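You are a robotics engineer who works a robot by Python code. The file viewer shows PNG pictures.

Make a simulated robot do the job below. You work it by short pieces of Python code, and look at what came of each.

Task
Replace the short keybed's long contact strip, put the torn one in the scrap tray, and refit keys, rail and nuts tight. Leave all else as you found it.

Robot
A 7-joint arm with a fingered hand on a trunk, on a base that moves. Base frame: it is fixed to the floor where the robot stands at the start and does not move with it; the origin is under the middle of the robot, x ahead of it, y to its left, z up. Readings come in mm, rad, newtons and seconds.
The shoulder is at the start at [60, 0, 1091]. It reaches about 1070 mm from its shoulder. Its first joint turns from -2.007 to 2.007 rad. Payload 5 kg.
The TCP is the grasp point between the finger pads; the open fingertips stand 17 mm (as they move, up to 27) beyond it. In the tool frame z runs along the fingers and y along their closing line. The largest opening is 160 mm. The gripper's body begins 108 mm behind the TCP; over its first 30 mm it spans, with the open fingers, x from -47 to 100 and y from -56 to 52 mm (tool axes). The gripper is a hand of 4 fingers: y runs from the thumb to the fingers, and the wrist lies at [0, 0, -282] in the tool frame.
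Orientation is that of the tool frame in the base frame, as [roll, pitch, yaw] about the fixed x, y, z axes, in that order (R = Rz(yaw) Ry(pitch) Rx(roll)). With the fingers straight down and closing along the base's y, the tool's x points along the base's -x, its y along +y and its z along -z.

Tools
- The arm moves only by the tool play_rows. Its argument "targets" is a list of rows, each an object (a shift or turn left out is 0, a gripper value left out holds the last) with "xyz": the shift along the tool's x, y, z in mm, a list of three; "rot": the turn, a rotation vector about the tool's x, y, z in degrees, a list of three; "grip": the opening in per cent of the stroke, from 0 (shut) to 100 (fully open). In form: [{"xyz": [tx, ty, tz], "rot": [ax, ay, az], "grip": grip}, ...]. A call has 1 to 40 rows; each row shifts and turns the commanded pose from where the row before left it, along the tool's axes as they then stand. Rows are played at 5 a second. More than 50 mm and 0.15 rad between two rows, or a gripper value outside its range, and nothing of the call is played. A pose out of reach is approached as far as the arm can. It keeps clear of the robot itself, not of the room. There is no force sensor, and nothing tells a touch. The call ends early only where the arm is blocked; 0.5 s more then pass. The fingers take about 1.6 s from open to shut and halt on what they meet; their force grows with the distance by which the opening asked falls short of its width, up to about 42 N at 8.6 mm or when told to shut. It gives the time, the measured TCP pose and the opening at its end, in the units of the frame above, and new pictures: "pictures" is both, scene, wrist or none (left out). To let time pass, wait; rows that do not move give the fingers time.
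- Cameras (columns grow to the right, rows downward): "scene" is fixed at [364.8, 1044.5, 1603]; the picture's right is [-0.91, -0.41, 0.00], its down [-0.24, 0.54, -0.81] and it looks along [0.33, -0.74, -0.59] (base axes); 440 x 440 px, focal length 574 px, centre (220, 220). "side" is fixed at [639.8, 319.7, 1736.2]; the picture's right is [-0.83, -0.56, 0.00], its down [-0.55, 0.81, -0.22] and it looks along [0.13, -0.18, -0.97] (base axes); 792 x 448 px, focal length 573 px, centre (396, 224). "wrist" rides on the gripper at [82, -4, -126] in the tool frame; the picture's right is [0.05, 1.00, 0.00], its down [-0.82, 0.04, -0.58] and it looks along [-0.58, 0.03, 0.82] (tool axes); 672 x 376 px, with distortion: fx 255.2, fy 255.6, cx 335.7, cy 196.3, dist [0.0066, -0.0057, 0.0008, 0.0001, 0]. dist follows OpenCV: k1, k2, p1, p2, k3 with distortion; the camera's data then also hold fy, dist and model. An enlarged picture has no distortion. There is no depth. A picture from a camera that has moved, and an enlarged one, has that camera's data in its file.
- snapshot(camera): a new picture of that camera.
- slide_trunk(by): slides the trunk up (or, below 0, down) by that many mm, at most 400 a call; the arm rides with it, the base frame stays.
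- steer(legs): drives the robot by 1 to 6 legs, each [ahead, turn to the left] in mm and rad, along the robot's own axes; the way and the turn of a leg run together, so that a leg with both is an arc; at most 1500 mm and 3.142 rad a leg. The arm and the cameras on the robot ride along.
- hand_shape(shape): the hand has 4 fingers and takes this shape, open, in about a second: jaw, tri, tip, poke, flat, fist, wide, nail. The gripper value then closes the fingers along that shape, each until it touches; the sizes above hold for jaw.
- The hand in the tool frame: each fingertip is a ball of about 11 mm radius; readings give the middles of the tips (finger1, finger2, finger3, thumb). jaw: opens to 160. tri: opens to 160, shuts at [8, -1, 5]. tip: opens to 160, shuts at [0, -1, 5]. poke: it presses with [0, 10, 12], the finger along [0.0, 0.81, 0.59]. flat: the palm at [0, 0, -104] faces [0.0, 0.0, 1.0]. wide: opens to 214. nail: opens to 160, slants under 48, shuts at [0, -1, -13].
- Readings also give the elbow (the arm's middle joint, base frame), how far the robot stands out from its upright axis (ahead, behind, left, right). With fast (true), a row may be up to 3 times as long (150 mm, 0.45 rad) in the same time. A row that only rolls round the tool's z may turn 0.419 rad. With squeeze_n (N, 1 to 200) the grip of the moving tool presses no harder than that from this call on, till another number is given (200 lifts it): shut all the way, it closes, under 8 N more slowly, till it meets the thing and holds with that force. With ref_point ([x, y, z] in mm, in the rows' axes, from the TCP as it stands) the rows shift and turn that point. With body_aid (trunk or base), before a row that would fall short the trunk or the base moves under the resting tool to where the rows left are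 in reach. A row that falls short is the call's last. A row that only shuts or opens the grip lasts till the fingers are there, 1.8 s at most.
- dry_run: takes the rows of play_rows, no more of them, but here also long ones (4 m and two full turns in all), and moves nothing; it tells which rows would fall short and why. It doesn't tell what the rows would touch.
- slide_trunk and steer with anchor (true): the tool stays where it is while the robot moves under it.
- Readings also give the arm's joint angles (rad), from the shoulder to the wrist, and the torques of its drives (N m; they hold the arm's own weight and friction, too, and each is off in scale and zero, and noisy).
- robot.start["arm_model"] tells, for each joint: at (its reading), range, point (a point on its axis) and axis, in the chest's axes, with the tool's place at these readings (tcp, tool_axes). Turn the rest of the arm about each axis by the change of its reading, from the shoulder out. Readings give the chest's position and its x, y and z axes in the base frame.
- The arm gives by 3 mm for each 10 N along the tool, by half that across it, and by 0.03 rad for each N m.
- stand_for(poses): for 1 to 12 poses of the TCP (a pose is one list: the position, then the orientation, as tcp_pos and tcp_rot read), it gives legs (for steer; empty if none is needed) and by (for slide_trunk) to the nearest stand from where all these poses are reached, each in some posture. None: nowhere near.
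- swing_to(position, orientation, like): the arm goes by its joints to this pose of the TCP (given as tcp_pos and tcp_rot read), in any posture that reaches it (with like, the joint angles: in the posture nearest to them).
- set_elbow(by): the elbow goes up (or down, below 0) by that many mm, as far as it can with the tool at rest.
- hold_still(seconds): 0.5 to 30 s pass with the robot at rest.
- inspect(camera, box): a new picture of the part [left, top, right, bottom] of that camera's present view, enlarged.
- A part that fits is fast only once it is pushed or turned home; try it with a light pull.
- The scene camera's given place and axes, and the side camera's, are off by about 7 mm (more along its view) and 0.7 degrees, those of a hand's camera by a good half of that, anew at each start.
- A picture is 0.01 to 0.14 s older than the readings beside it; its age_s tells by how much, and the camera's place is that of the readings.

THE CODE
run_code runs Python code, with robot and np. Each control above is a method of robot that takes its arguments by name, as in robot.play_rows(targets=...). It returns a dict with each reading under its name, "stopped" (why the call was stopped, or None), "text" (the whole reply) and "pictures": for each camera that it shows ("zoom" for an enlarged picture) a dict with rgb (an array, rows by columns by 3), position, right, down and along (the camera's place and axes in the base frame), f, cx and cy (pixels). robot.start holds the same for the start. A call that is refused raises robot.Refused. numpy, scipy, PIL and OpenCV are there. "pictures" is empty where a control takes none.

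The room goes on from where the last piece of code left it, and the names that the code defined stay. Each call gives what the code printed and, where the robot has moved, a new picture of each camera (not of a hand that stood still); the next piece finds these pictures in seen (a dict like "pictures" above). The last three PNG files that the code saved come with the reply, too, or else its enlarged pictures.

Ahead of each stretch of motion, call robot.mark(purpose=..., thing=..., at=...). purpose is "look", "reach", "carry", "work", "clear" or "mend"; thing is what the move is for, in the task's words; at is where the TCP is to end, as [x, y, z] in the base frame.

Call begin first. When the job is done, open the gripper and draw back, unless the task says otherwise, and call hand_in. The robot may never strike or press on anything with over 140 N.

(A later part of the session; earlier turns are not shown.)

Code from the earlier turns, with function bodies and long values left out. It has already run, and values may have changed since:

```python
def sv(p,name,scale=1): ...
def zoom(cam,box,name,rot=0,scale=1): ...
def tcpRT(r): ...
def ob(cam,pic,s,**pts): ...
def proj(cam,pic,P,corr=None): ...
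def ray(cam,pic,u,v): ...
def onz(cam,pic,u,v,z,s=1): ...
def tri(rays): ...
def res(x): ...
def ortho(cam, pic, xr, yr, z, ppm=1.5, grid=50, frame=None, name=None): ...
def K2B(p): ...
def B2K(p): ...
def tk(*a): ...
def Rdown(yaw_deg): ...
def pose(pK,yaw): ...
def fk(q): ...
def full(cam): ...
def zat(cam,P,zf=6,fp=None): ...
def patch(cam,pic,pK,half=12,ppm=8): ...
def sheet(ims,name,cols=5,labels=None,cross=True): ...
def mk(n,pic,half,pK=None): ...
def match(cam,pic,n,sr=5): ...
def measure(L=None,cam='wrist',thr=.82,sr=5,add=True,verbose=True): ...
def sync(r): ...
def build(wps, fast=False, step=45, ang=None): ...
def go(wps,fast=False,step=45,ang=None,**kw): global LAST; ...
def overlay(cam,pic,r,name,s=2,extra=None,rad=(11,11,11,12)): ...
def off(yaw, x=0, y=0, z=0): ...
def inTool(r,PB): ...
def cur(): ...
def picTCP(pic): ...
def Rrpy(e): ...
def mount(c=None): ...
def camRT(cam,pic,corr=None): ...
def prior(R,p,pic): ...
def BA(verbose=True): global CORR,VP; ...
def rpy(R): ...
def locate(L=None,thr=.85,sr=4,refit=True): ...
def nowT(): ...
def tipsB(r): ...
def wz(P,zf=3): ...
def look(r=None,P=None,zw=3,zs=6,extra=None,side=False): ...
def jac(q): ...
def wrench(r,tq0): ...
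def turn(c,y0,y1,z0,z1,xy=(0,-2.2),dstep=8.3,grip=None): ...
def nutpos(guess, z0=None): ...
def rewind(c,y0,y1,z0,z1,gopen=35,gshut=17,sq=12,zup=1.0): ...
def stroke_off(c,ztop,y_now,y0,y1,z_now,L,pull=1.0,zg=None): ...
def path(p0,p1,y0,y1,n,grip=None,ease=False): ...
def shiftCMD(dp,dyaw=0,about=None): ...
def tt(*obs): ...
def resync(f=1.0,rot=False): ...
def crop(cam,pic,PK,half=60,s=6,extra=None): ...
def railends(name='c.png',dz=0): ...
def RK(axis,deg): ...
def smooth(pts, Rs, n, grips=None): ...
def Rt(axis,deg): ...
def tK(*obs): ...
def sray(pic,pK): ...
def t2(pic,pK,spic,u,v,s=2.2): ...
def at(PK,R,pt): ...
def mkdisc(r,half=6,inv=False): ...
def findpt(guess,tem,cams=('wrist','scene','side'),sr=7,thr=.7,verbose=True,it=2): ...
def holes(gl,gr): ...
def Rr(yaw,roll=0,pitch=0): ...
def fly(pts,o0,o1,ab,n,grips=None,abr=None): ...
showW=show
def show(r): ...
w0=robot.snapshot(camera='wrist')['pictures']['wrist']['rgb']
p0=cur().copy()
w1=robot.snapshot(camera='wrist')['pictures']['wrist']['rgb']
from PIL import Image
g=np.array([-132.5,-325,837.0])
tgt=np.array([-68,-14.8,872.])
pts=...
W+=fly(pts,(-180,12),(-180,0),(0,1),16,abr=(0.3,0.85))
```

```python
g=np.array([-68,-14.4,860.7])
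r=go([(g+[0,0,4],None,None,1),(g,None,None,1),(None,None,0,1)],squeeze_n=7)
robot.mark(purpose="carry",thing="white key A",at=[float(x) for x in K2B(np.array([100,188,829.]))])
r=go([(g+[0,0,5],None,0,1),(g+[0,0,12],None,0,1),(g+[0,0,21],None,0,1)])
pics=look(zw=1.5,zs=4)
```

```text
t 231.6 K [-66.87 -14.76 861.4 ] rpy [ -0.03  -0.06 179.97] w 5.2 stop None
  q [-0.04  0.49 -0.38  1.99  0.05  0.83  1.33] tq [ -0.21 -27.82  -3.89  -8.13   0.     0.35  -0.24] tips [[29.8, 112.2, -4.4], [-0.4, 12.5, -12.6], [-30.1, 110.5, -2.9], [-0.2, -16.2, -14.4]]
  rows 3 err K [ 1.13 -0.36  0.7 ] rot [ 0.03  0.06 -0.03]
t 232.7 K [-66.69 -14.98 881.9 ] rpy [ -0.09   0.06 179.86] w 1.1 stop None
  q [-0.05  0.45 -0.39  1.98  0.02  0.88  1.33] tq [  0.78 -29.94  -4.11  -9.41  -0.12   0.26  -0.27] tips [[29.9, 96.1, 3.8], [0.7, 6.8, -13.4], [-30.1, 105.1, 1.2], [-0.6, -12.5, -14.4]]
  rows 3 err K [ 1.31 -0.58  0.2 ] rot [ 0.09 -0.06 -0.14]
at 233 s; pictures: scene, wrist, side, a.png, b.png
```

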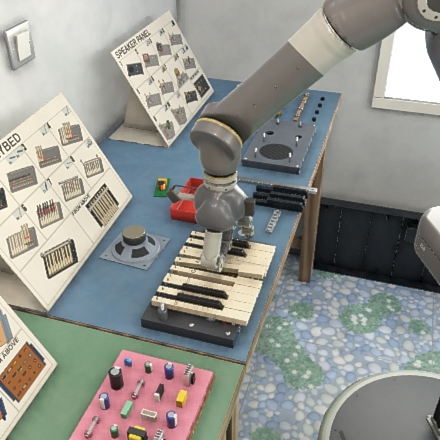

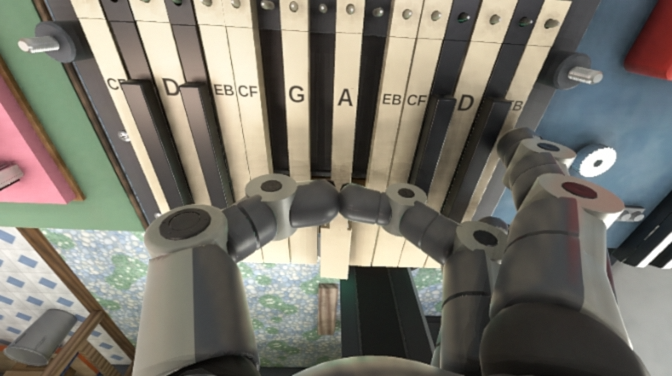

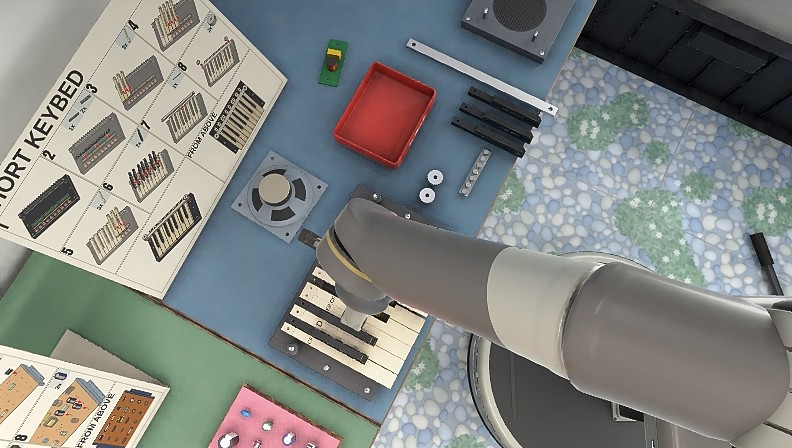

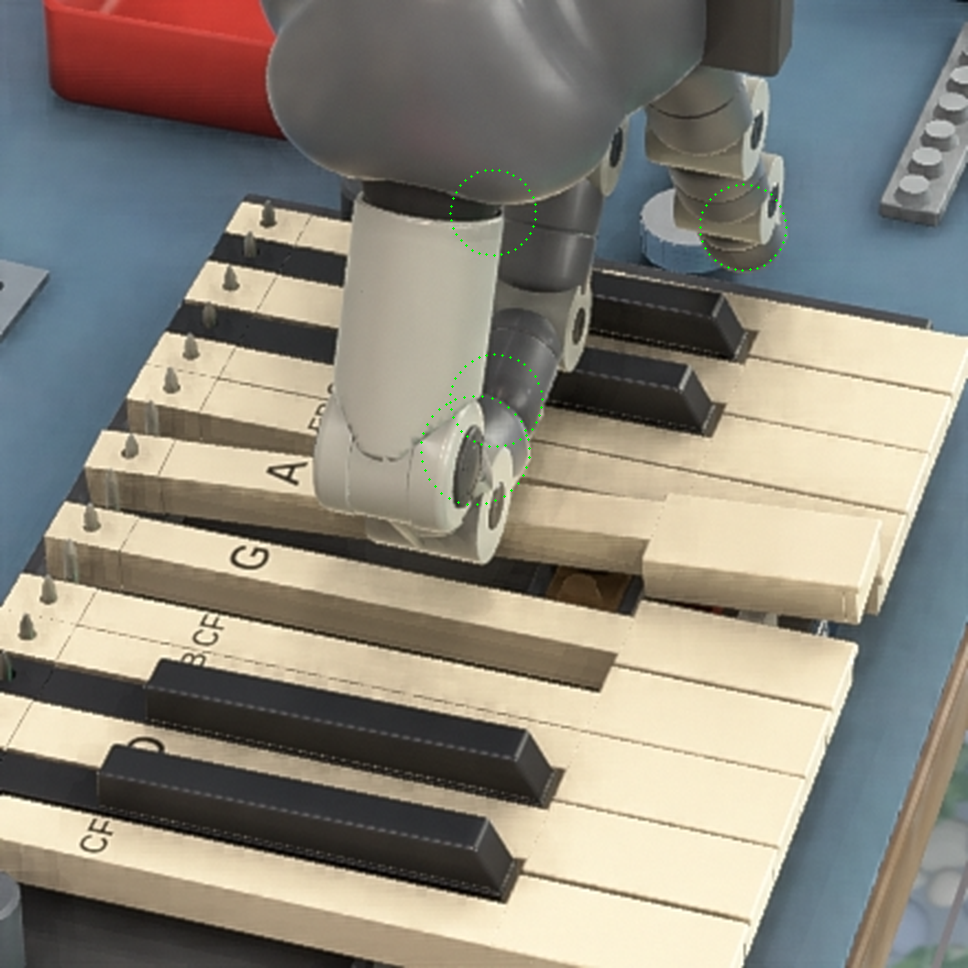

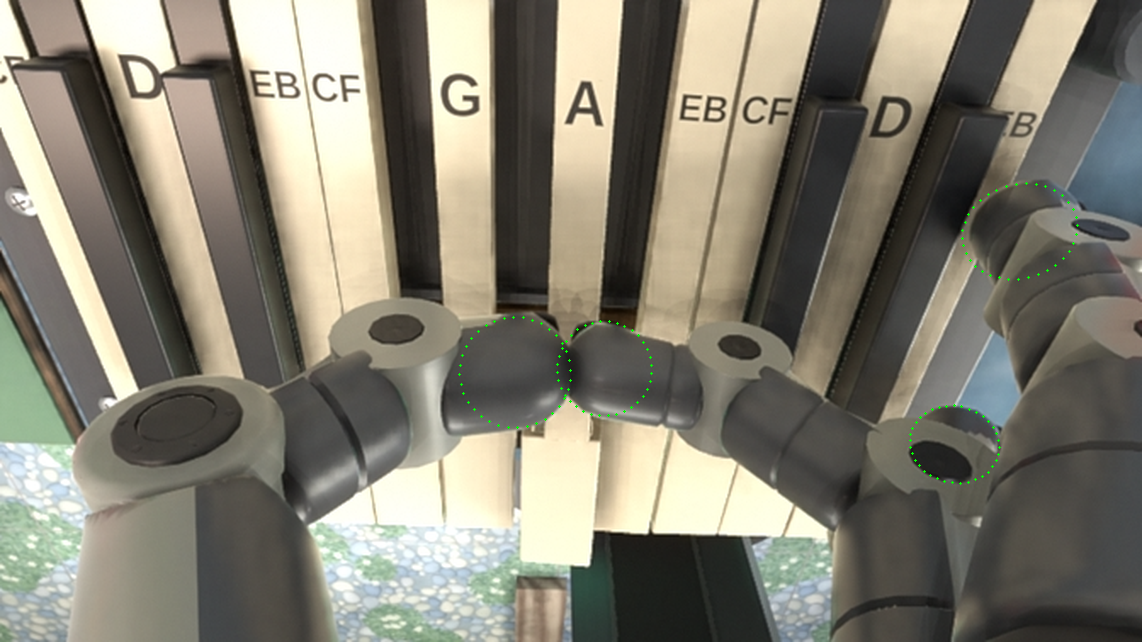

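```python
a=zat('scene',K2B(np.array([-125,-12,862.])),9); Image.fromarray(a['rgb']).resize((880,880),Image.LANCZOS).save('a.png')
b=zat('scene',K2B(np.array([15,-10,862.])),12); Image.fromarray(b['rgb']).resize((880,880),Image.LANCZOS).save('b.png')
zoom('wrist',[290,205,390,290],'c.png',0,1.7)
```

```text
at 233 s; pictures: a.png, b.png, c.png
```

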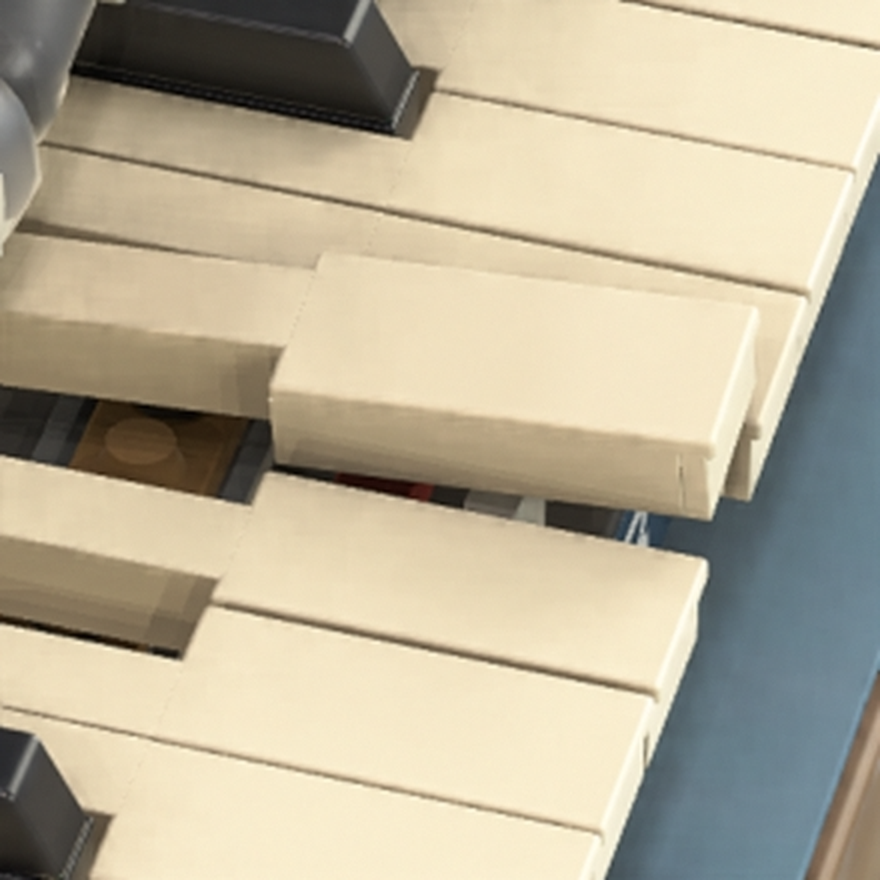

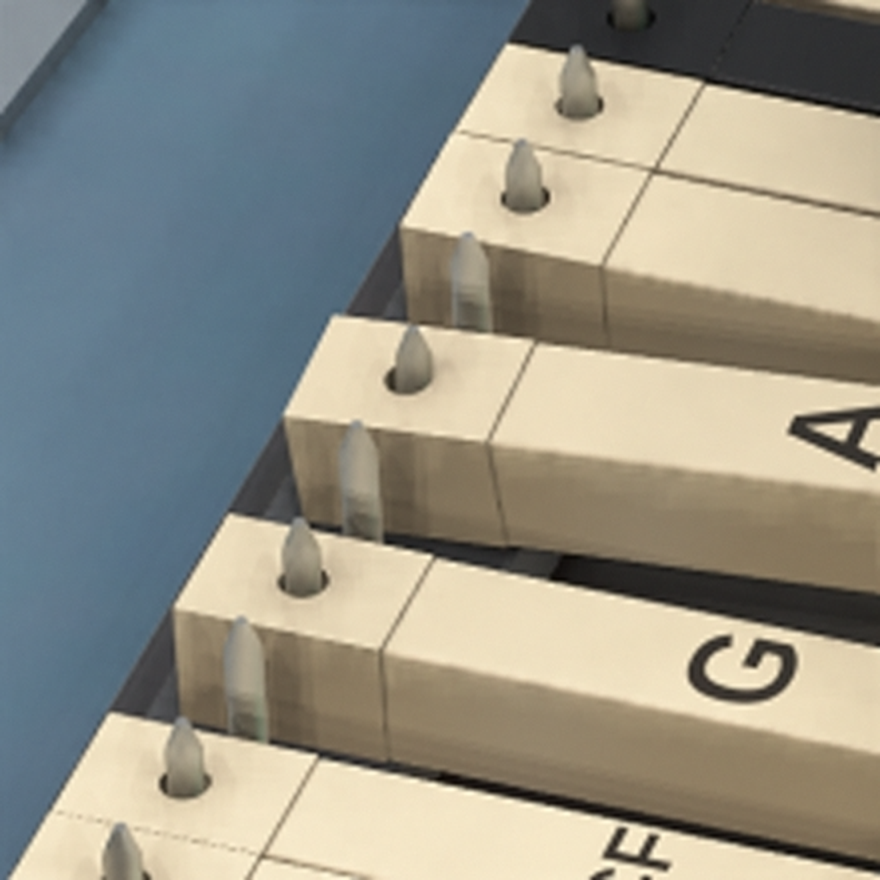

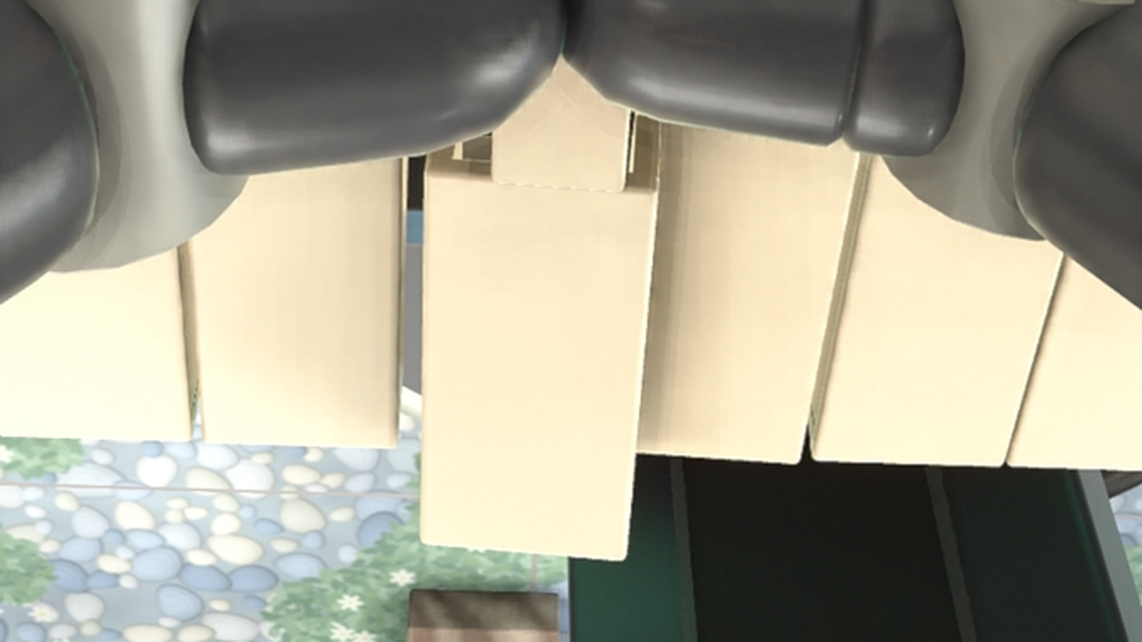

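```python
a=zat('scene',K2B(np.array([-125,-12,862.])),9)
w=robot.inspect(camera='wrist',box=[290,205,390,290])['pictures']['zoom']
print(w['rgb'].shape)
# front-left, front-right top corners, rear-left head corner
print(tK(('scene',a,2,712,445),('wrist',w,1.7,421,543)))
print(tK(('scene',a,2,760,309),('wrist',w,1.7,626,559)))
print(tK(('scene',a,2,272,398),('wrist',w,1.7,428,175)))
print(tK(('scene',a,2,322,254),('wrist',w,1.7,655,192)))
print('G front right',tK(('scene',a,2,708,561),('wrist',w,1.7,396,447)))
print('B front left',tK(('scene',a,2,758,428),('wrist',w,1.7,625,453)))
pics=look(zw=2.5,zs=6)
```

```text
(378, 672, 3)
[-155.68   -4.62  877.76]
[-155.46  -26.48  879.21]
[-107.1    -3.86  872.9 ]
[-106.22  -25.37  875.59]
G front right [-156.6    -1.28  864.21]
B front left [-156.47  -26.59  863.22]
at 233 s; pictures: a.png, b.png
```

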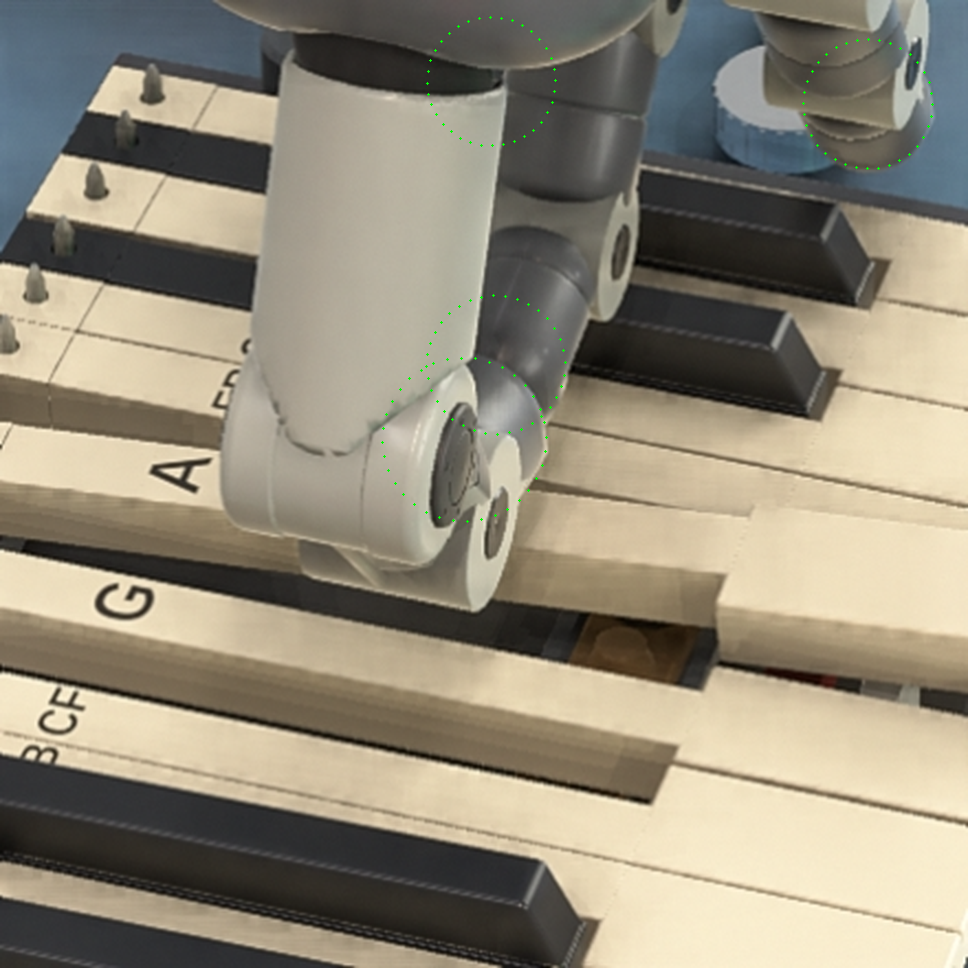

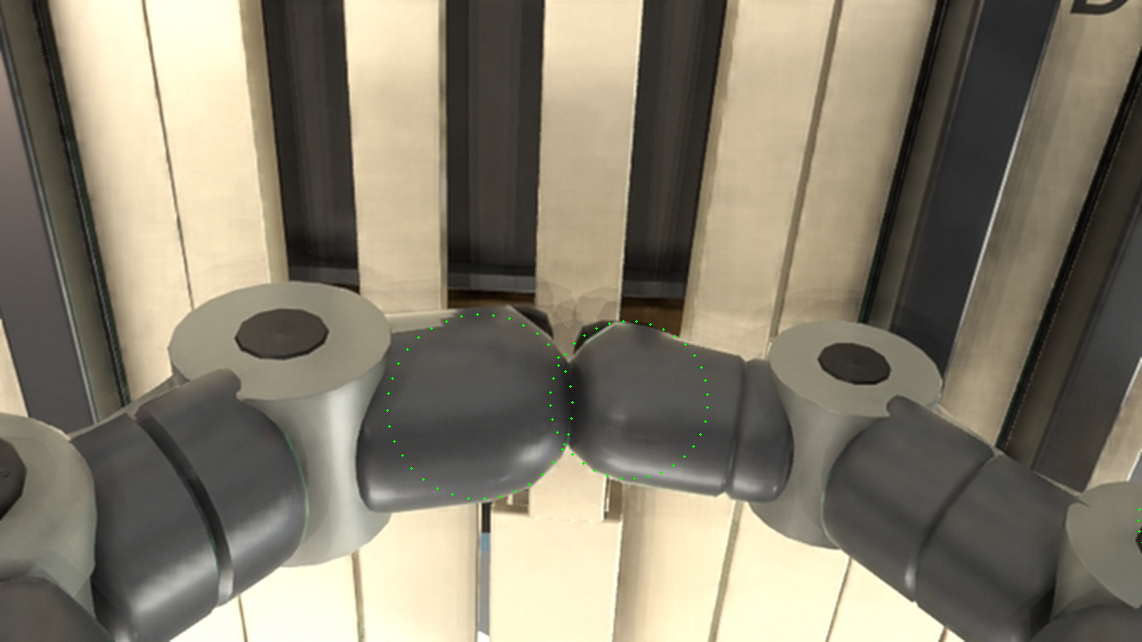

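```python
resync()
RA=RK('y',4.6)@Rr(-179,11)
print(off(RA,0,95,4),off(RA,30,0,0))
g=np.array([-59.5,-15.6,866.0])
robot.mark(purpose="mend",thing="white key A",at=[float(x) for x in K2B(g)])
r=go([(np.array([-64,-15.3,881]),RK('y',2)@Rr(-179.5,5),11,1),(np.array([-60.5,-15.6,878]),RA,11,1),(g+[0,0,6],None,None,1),(g,None,None,1)])
pics=look(zw=4,zs=6)
```

```text
[  2.77 -94.    14.02] [29.9   0.52 -2.41]
t 234.0 K [-61.05 -15.82 866.3 ] rpy [  10.86   -4.47 -179.  ] w 11.1 stop None
  q [-0.17  0.58 -0.45  1.85 -0.17  1.02  1.45] tq [  0.59 -32.58  -4.67  -8.38  -0.28   0.1   -0.27] tips [[30.1, 124.8, -15.1], [0.5, 15.6, -12.0], [-29.6, 121.9, -11.9], [-0.3, -17.9, -14.0]]
  rows 4 err K [-1.55 -0.22  0.3 ] rot [ 0.06 -0.13 -0.  ]
at 234 s; pictures: scene, wrist, side, a.png, b.png
```

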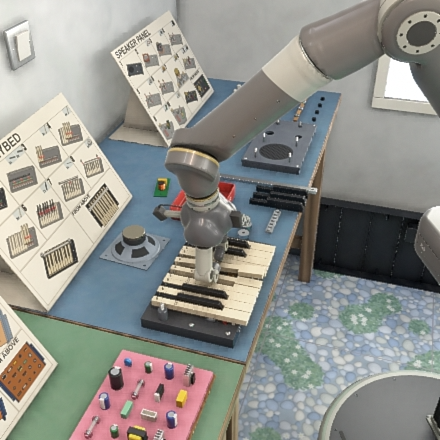

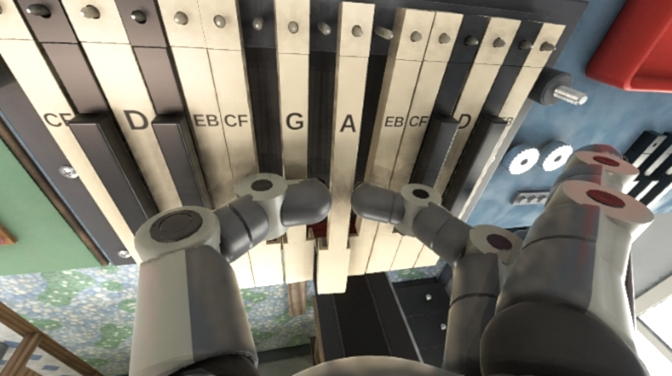

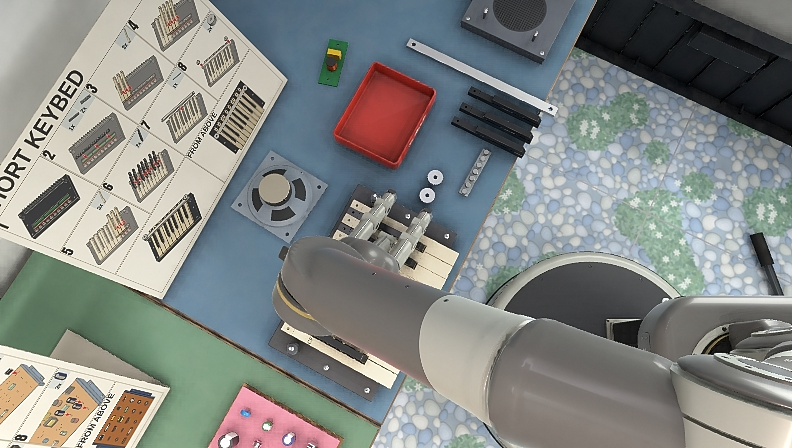

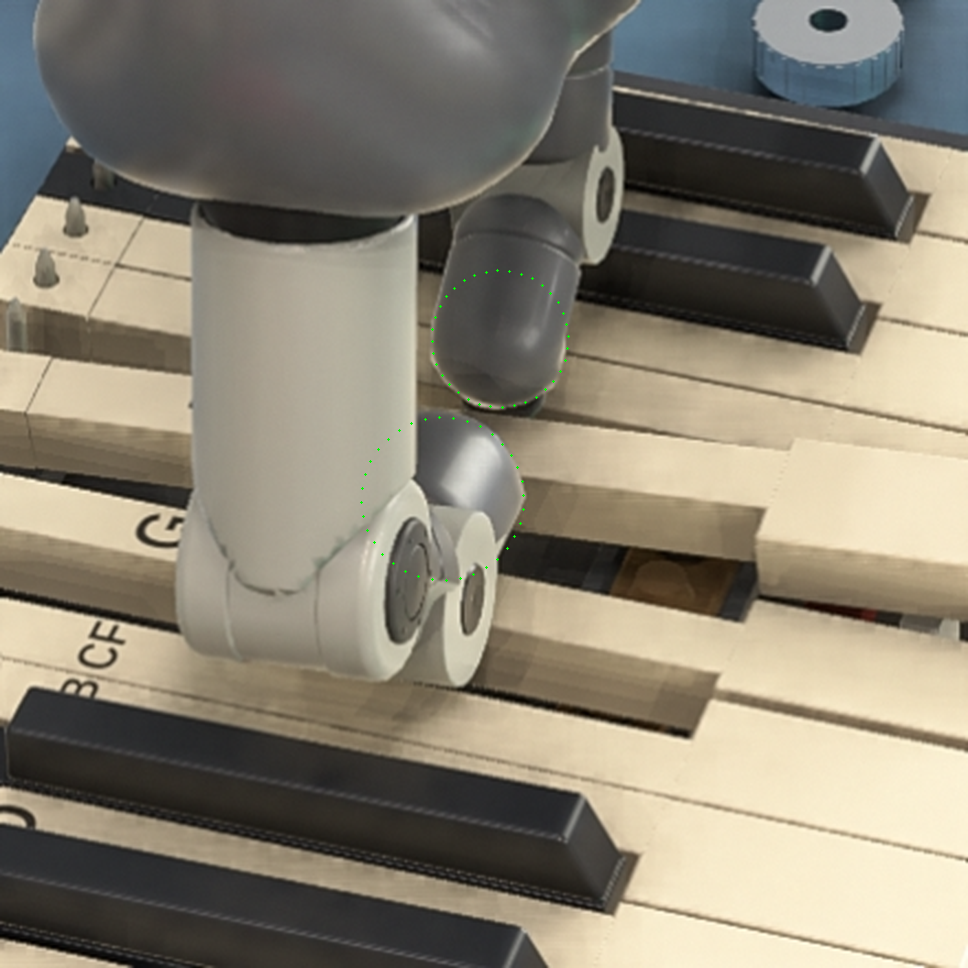

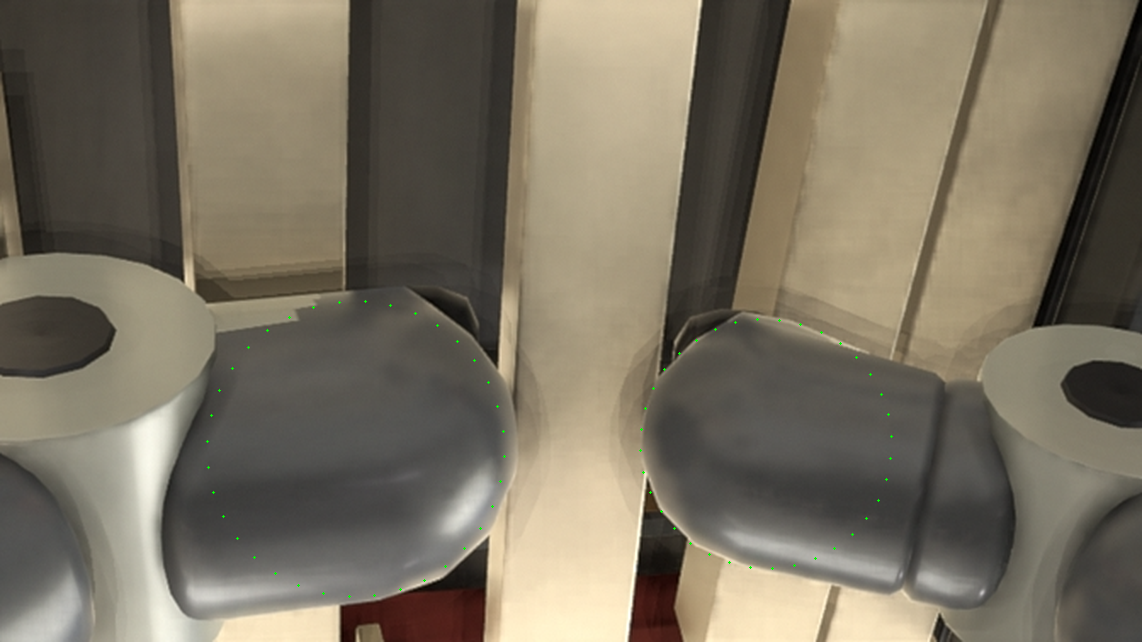

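```python
g=cur().copy(); g[1]-=0.9
r=go([(g,None,None,1),(None,None,0,1)],squeeze_n=7)
r=go([(g+[-0.5,0.1,2.3],RK('y',2.3)@Rr(-179,10),0,1),(g+[-1.0,0.3,5.0],Rr(-179,9),0,1),(g+[-1.0,0.3,8.0],None,0,1)])
pics=look(zw=1.5,zs=4)
```

```text
t 235.3 K [-61.22 -15.6  866.9 ] rpy [  10.86   -4.47 -179.  ] w 0.0 stop None
  q [-0.17  0.58 -0.46  1.85 -0.17  1.02  1.45] tq [  0.41 -32.84  -5.4   -8.78  -0.32   0.18  -0.21] tips [[30.0, 121.1, -10.3], [0.5, 6.5, -12.5], [-30.2, 118.1, -9.5], [0.4, -11.8, -13.6]]
  rows 2 err K [-1.72  0.9   0.9 ] rot [ 0.06 -0.13 -0.  ]
t 236.4 K [-61.41 -14.58 874.1 ] rpy [   8.86   -0.17 -178.88] w 0.0 stop None
  q [-0.18  0.52 -0.46  1.93 -0.14  0.91  1.48] tq [  0.42 -30.89  -4.91  -9.3   -0.29   0.13  -0.27] tips [[29.9, 98.1, 3.0], [0.5, 6.5, -12.5], [-29.8, 102.0, 1.9], [0.4, -11.8, -13.6]]
  rows 3 err K [-0.91  1.62  0.1 ] rot [0.14 0.17 0.12]
at 236 s; pictures: scene, wrist, side, a.png, b.png
```

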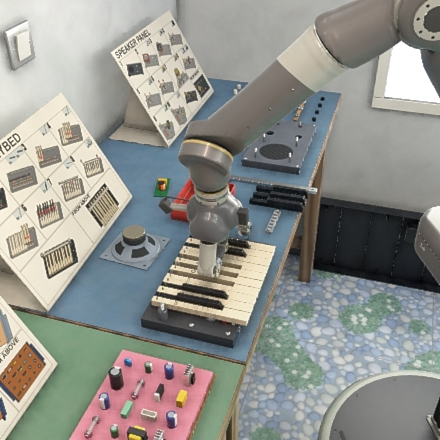

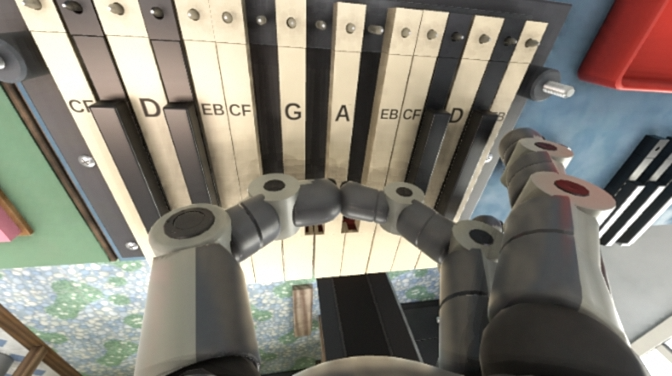

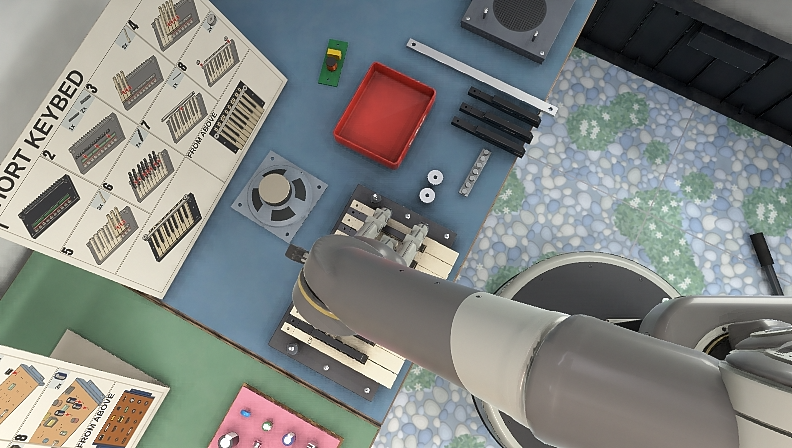

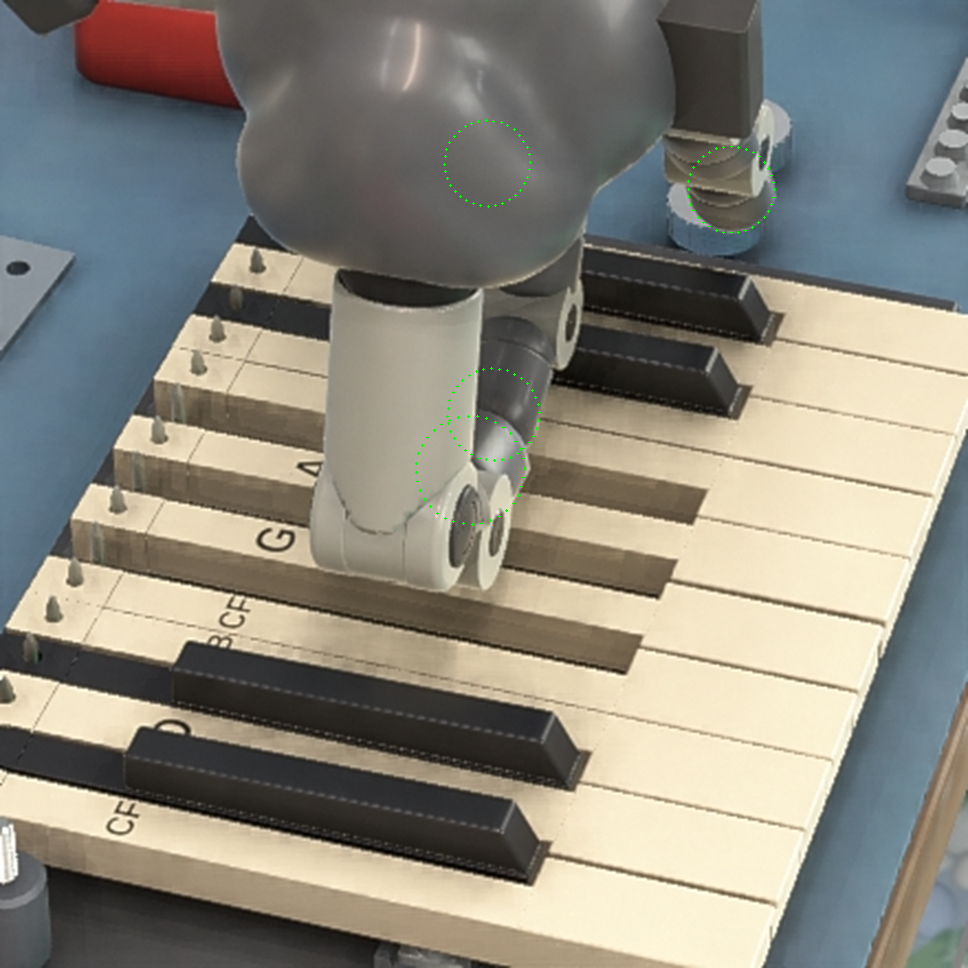

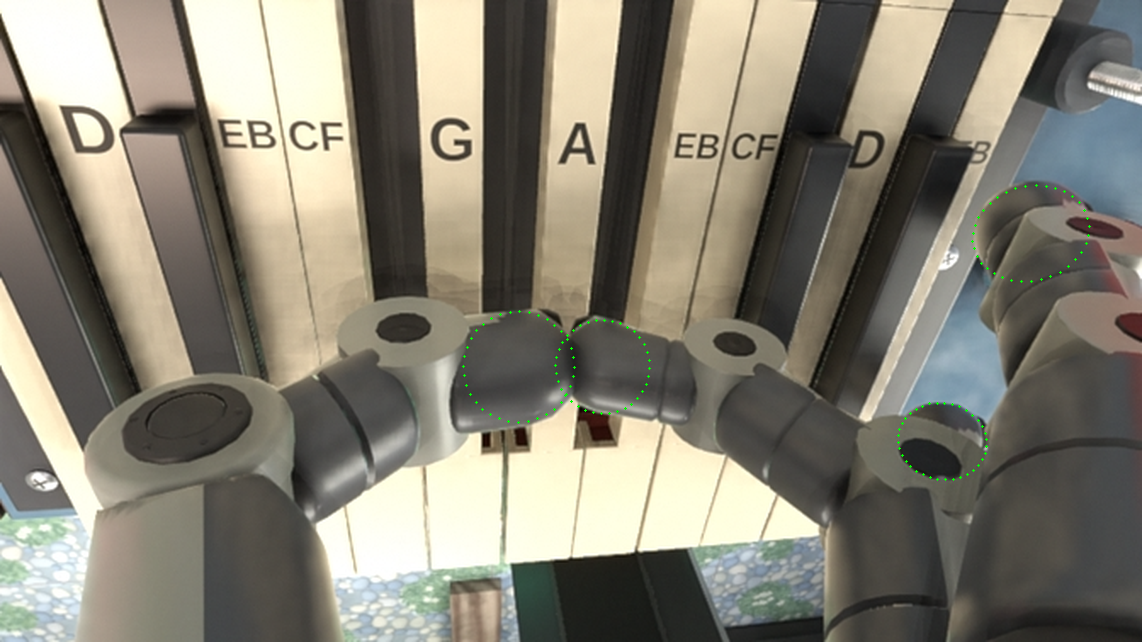

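```python
resync()
g=np.array([-59.5,-14.0,866.5])
robot.mark(purpose="mend",thing="white key A",at=[float(x) for x in K2B(np.array([-59.5,-14.0,861.4]))])
r=go([(np.array([-60.5,-14.2,874]),Rr(-179.5,4.5),9.5,1),(np.array([-59.5,-14.0,871]),Rr(-180,0),9.5,1),(g,None,None,1)])
pics=look(zw=4,zs=6)
```

```text
t 237.5 K [-59.84 -14.96 867.3 ] rpy [  -0.09    0.06 -179.97] w 8.7 stop None
  q [-0.03  0.49 -0.37  1.96  0.04  0.85  1.32] tq [  0.92 -32.06  -4.35  -8.96  -0.08  -0.01  -0.28] tips [[30.7, 122.5, -11.9], [0.7, 15.0, -12.6], [-29.8, 125.6, -14.9], [-0.3, -17.4, -14.4]]
  rows 3 err K [-0.34 -0.96  0.8 ] rot [ 0.09 -0.06  0.03]
at 237 s; pictures: scene, wrist, side, a.png, b.png
```

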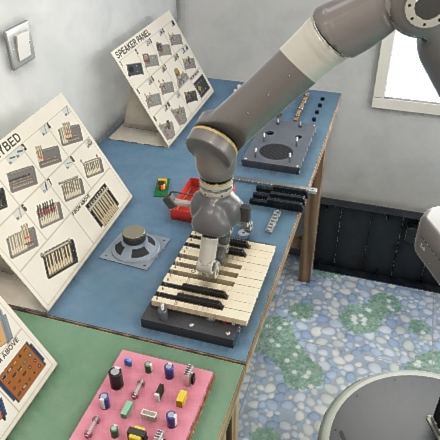

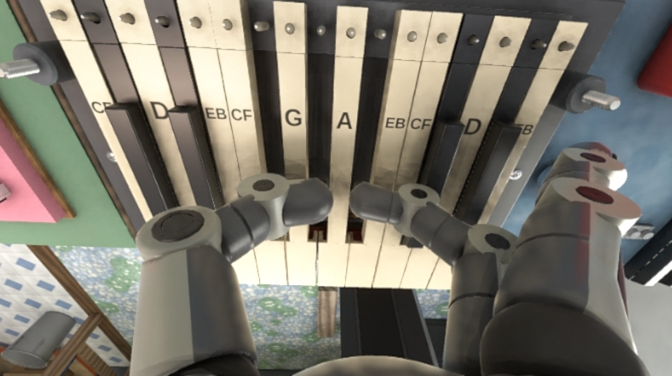

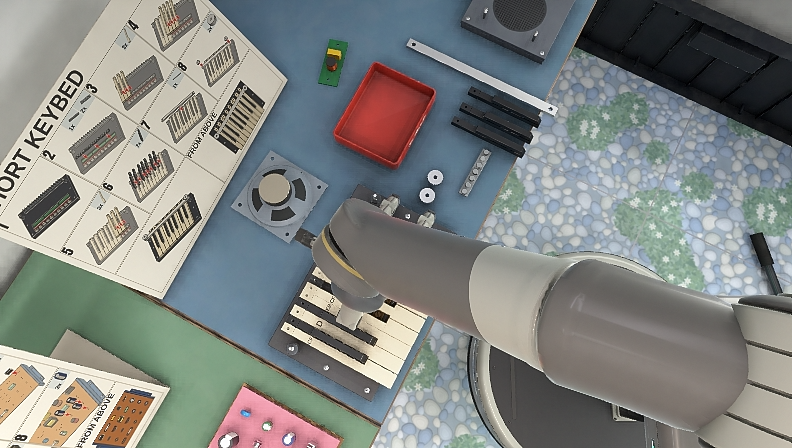

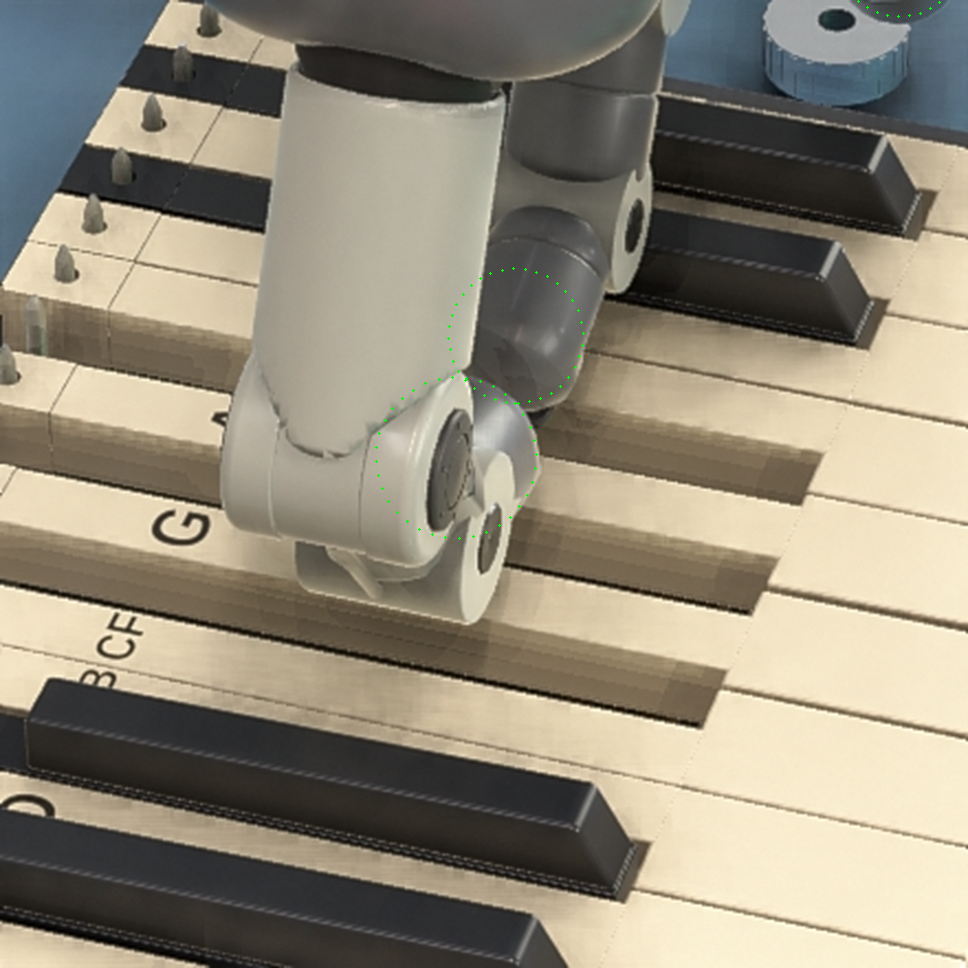

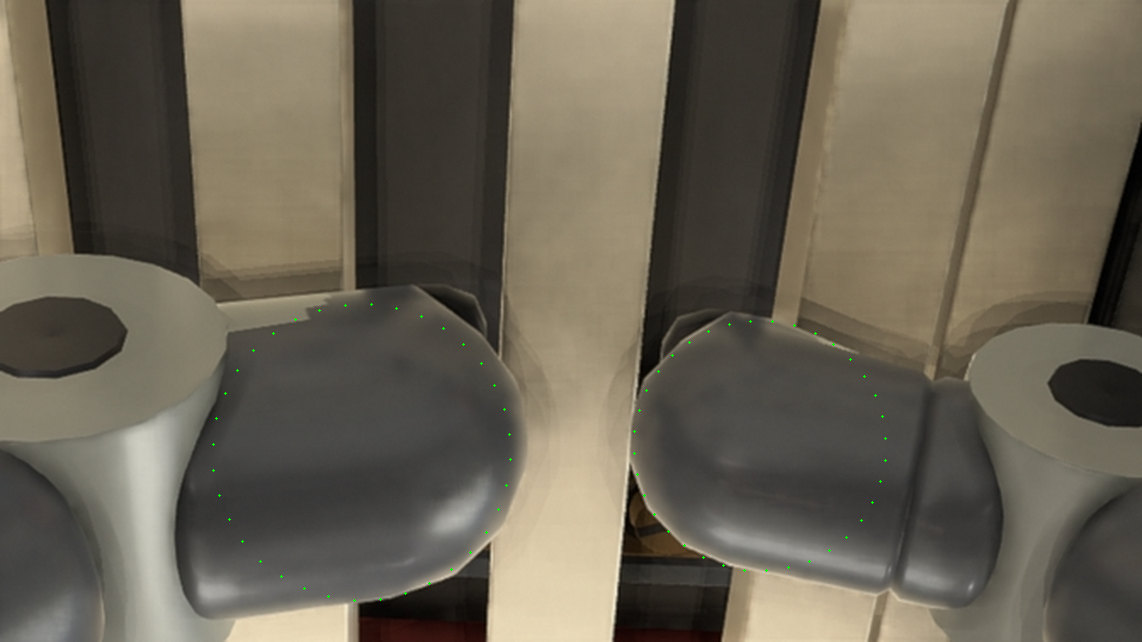

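```python
g=np.array([-59.5,-13.9,860.8])
Z=lambda dz: g+[0,0,dz]
r=go([(Z(2.0),None,None,1),(Z(0.1),None,None,1),(Z(0),None,None,1),(Z(0.15),None,2.5,1),(Z(0.3),None,2.5,1),(Z(0.7),None,2.5,1),(Z(4),None,2.5,1),(Z(10),None,2.5,1),(Z(17),None,2.5,1),(Z(23),None,2.5,1)],squeeze_n=12)
pics=look(zw=1.5,zs=4)
```

```text
t 240.7 K [-59.71 -14.67 884.2 ] rpy [  -0.09    0.06 -179.97] w 0.0 stop None
  q [-0.04  0.46 -0.39  1.95  0.01  0.9   1.32] tq [  0.13 -30.58  -4.01  -9.64  -0.19   0.2   -0.24] tips [[29.5, 108.8, -1.2], [0.0, 6.6, -13.8], [-30.1, 105.2, 1.1], [-0.3, -12.4, -14.0]]
  rows 10 err K [-0.21 -0.77  0.4 ] rot [ 0.09 -0.06  0.03]
at 241 s; pictures: scene, wrist, side, a.png, b.png
```

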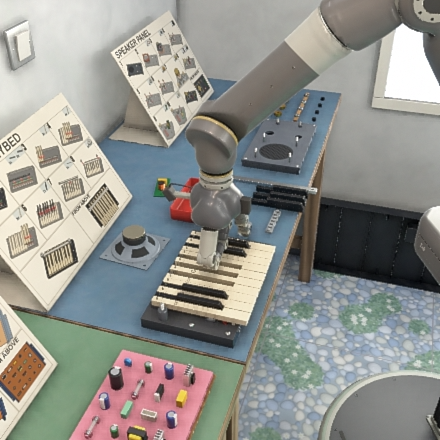

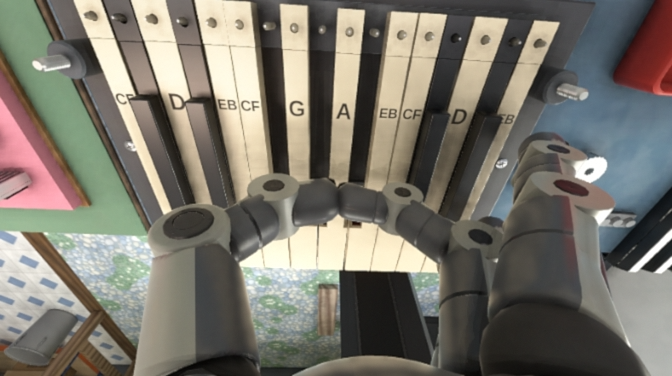

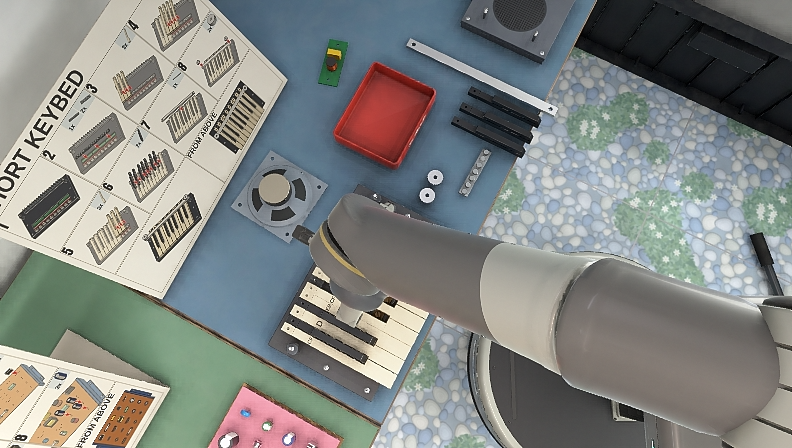

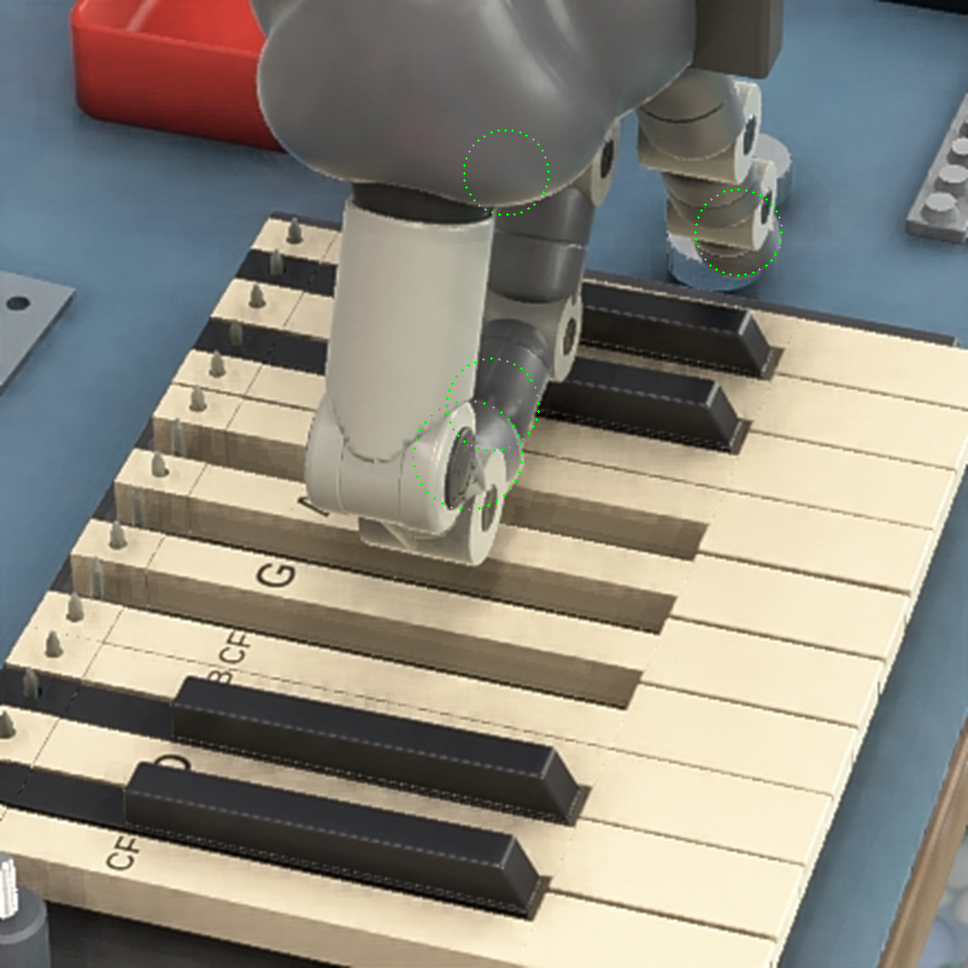

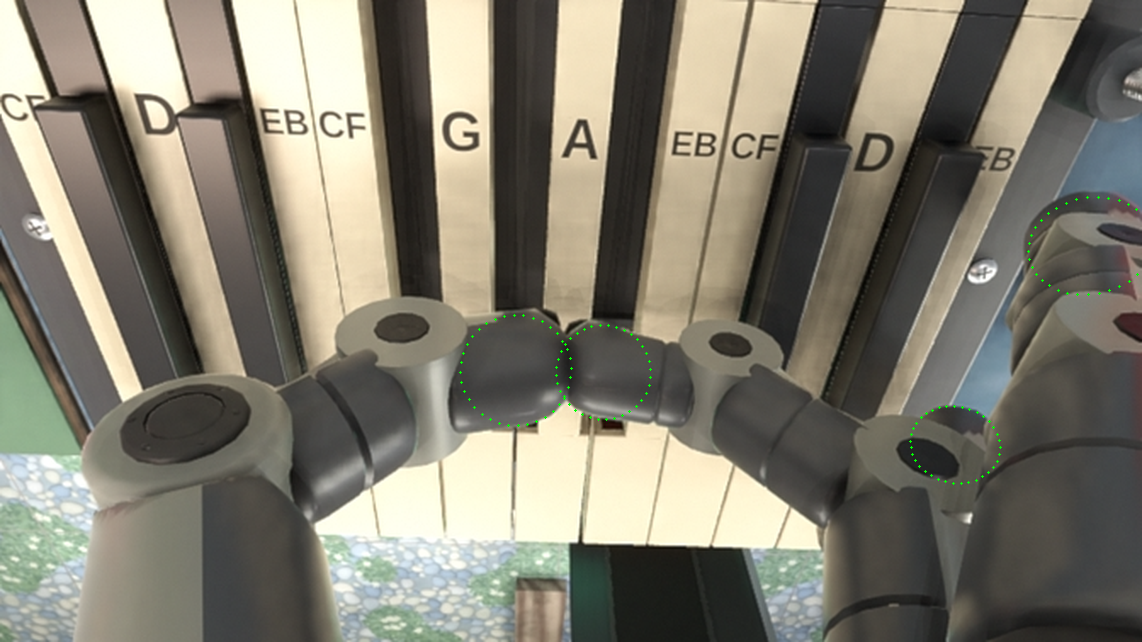

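```python
resync()
RY=Rr(-190,0)
TH=np.array([0,-43,3.5])
pre=at(np.array([-176,-11.5,858.5]),RY,TH); print(pre, off(RY,0,41,5), off(RY,-30,124,-14), off(RY,30,124,-14))
p0=cur().copy()
pts=[p0,np.array([-85,-22,898]),np.array([-150,-44,902]),np.array([pre[0]-3,pre[1],888]),pre]
W=fly(pts,(-180,0),(-190,0),(0.1,0.8),11,grips=([0,0.15,0.6,1],[10,20,60,60]))
showW(W)
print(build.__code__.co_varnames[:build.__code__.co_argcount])
rows=build(W)[0]
print(robot.dry_run(targets=rows)['text'])
```

```text
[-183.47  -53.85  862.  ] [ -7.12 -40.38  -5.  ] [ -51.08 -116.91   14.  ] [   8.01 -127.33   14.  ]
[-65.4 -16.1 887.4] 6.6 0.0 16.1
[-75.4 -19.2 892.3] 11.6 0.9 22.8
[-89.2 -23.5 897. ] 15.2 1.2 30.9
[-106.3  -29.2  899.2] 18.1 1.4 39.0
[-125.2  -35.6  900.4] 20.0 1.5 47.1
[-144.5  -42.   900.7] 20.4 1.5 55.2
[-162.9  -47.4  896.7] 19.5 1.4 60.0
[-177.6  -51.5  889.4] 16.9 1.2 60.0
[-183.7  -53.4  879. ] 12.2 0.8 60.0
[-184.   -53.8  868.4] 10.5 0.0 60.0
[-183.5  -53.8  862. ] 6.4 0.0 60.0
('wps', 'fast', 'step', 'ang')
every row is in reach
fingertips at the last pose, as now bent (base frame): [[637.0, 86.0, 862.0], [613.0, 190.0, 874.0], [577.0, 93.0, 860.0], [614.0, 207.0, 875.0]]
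at 241 s; pictures: scene, wrist, side
```

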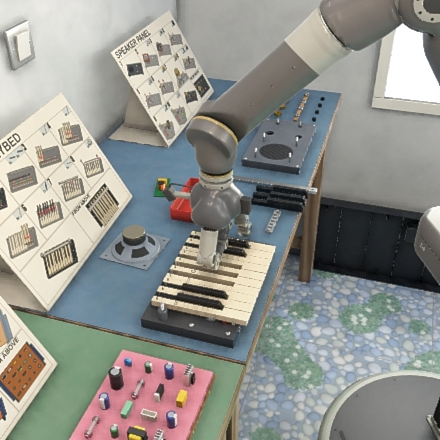

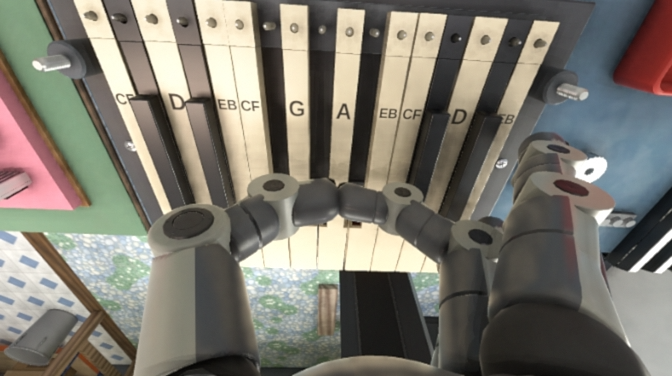

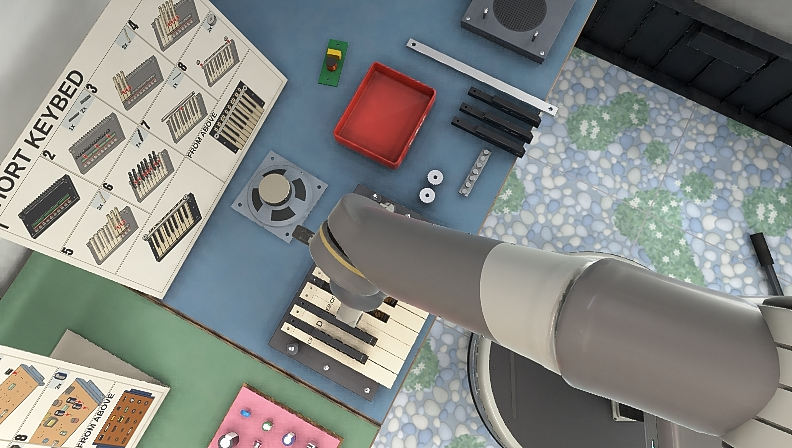

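```python
robot.mark(purpose="mend",thing="white key A",at=[float(x) for x in K2B(pre)])
r=go(W)
pics=look(P=K2B(np.array([-160,-12,860.])),zw=2,zs=6)
print([np.round(B2K(t),1) for t in tipsB(r)])
```

```text
t 243.3 K [-182.84  -54.78  861.3 ] rpy [ -0.09  -0.29 169.95] w 59.8 stop None
  q [-0.1   0.27 -0.46  2.35  0.06  0.66  1.52] tq [  0.9  -21.5   -3.44  -8.05  -0.07   0.02  -0.25] tips [[30.5, 124.7, -15.5], [-0.1, 39.7, -2.3], [-29.9, 122.3, -13.4], [-0.5, -43.2, -4.4]]
  rows 11 err K [ 0.62 -0.94 -0.7 ] rot [ 0.14  0.27 -0.05]
[array([-175. , -182.9,  876.5]), array([-190.4,  -93.8,  863.6]), array([-234. , -170. ,  874.7]), array([-176.4,  -12.1,  865.8])]
at 243 s; pictures: scene, wrist, side, a.png, b.png
```

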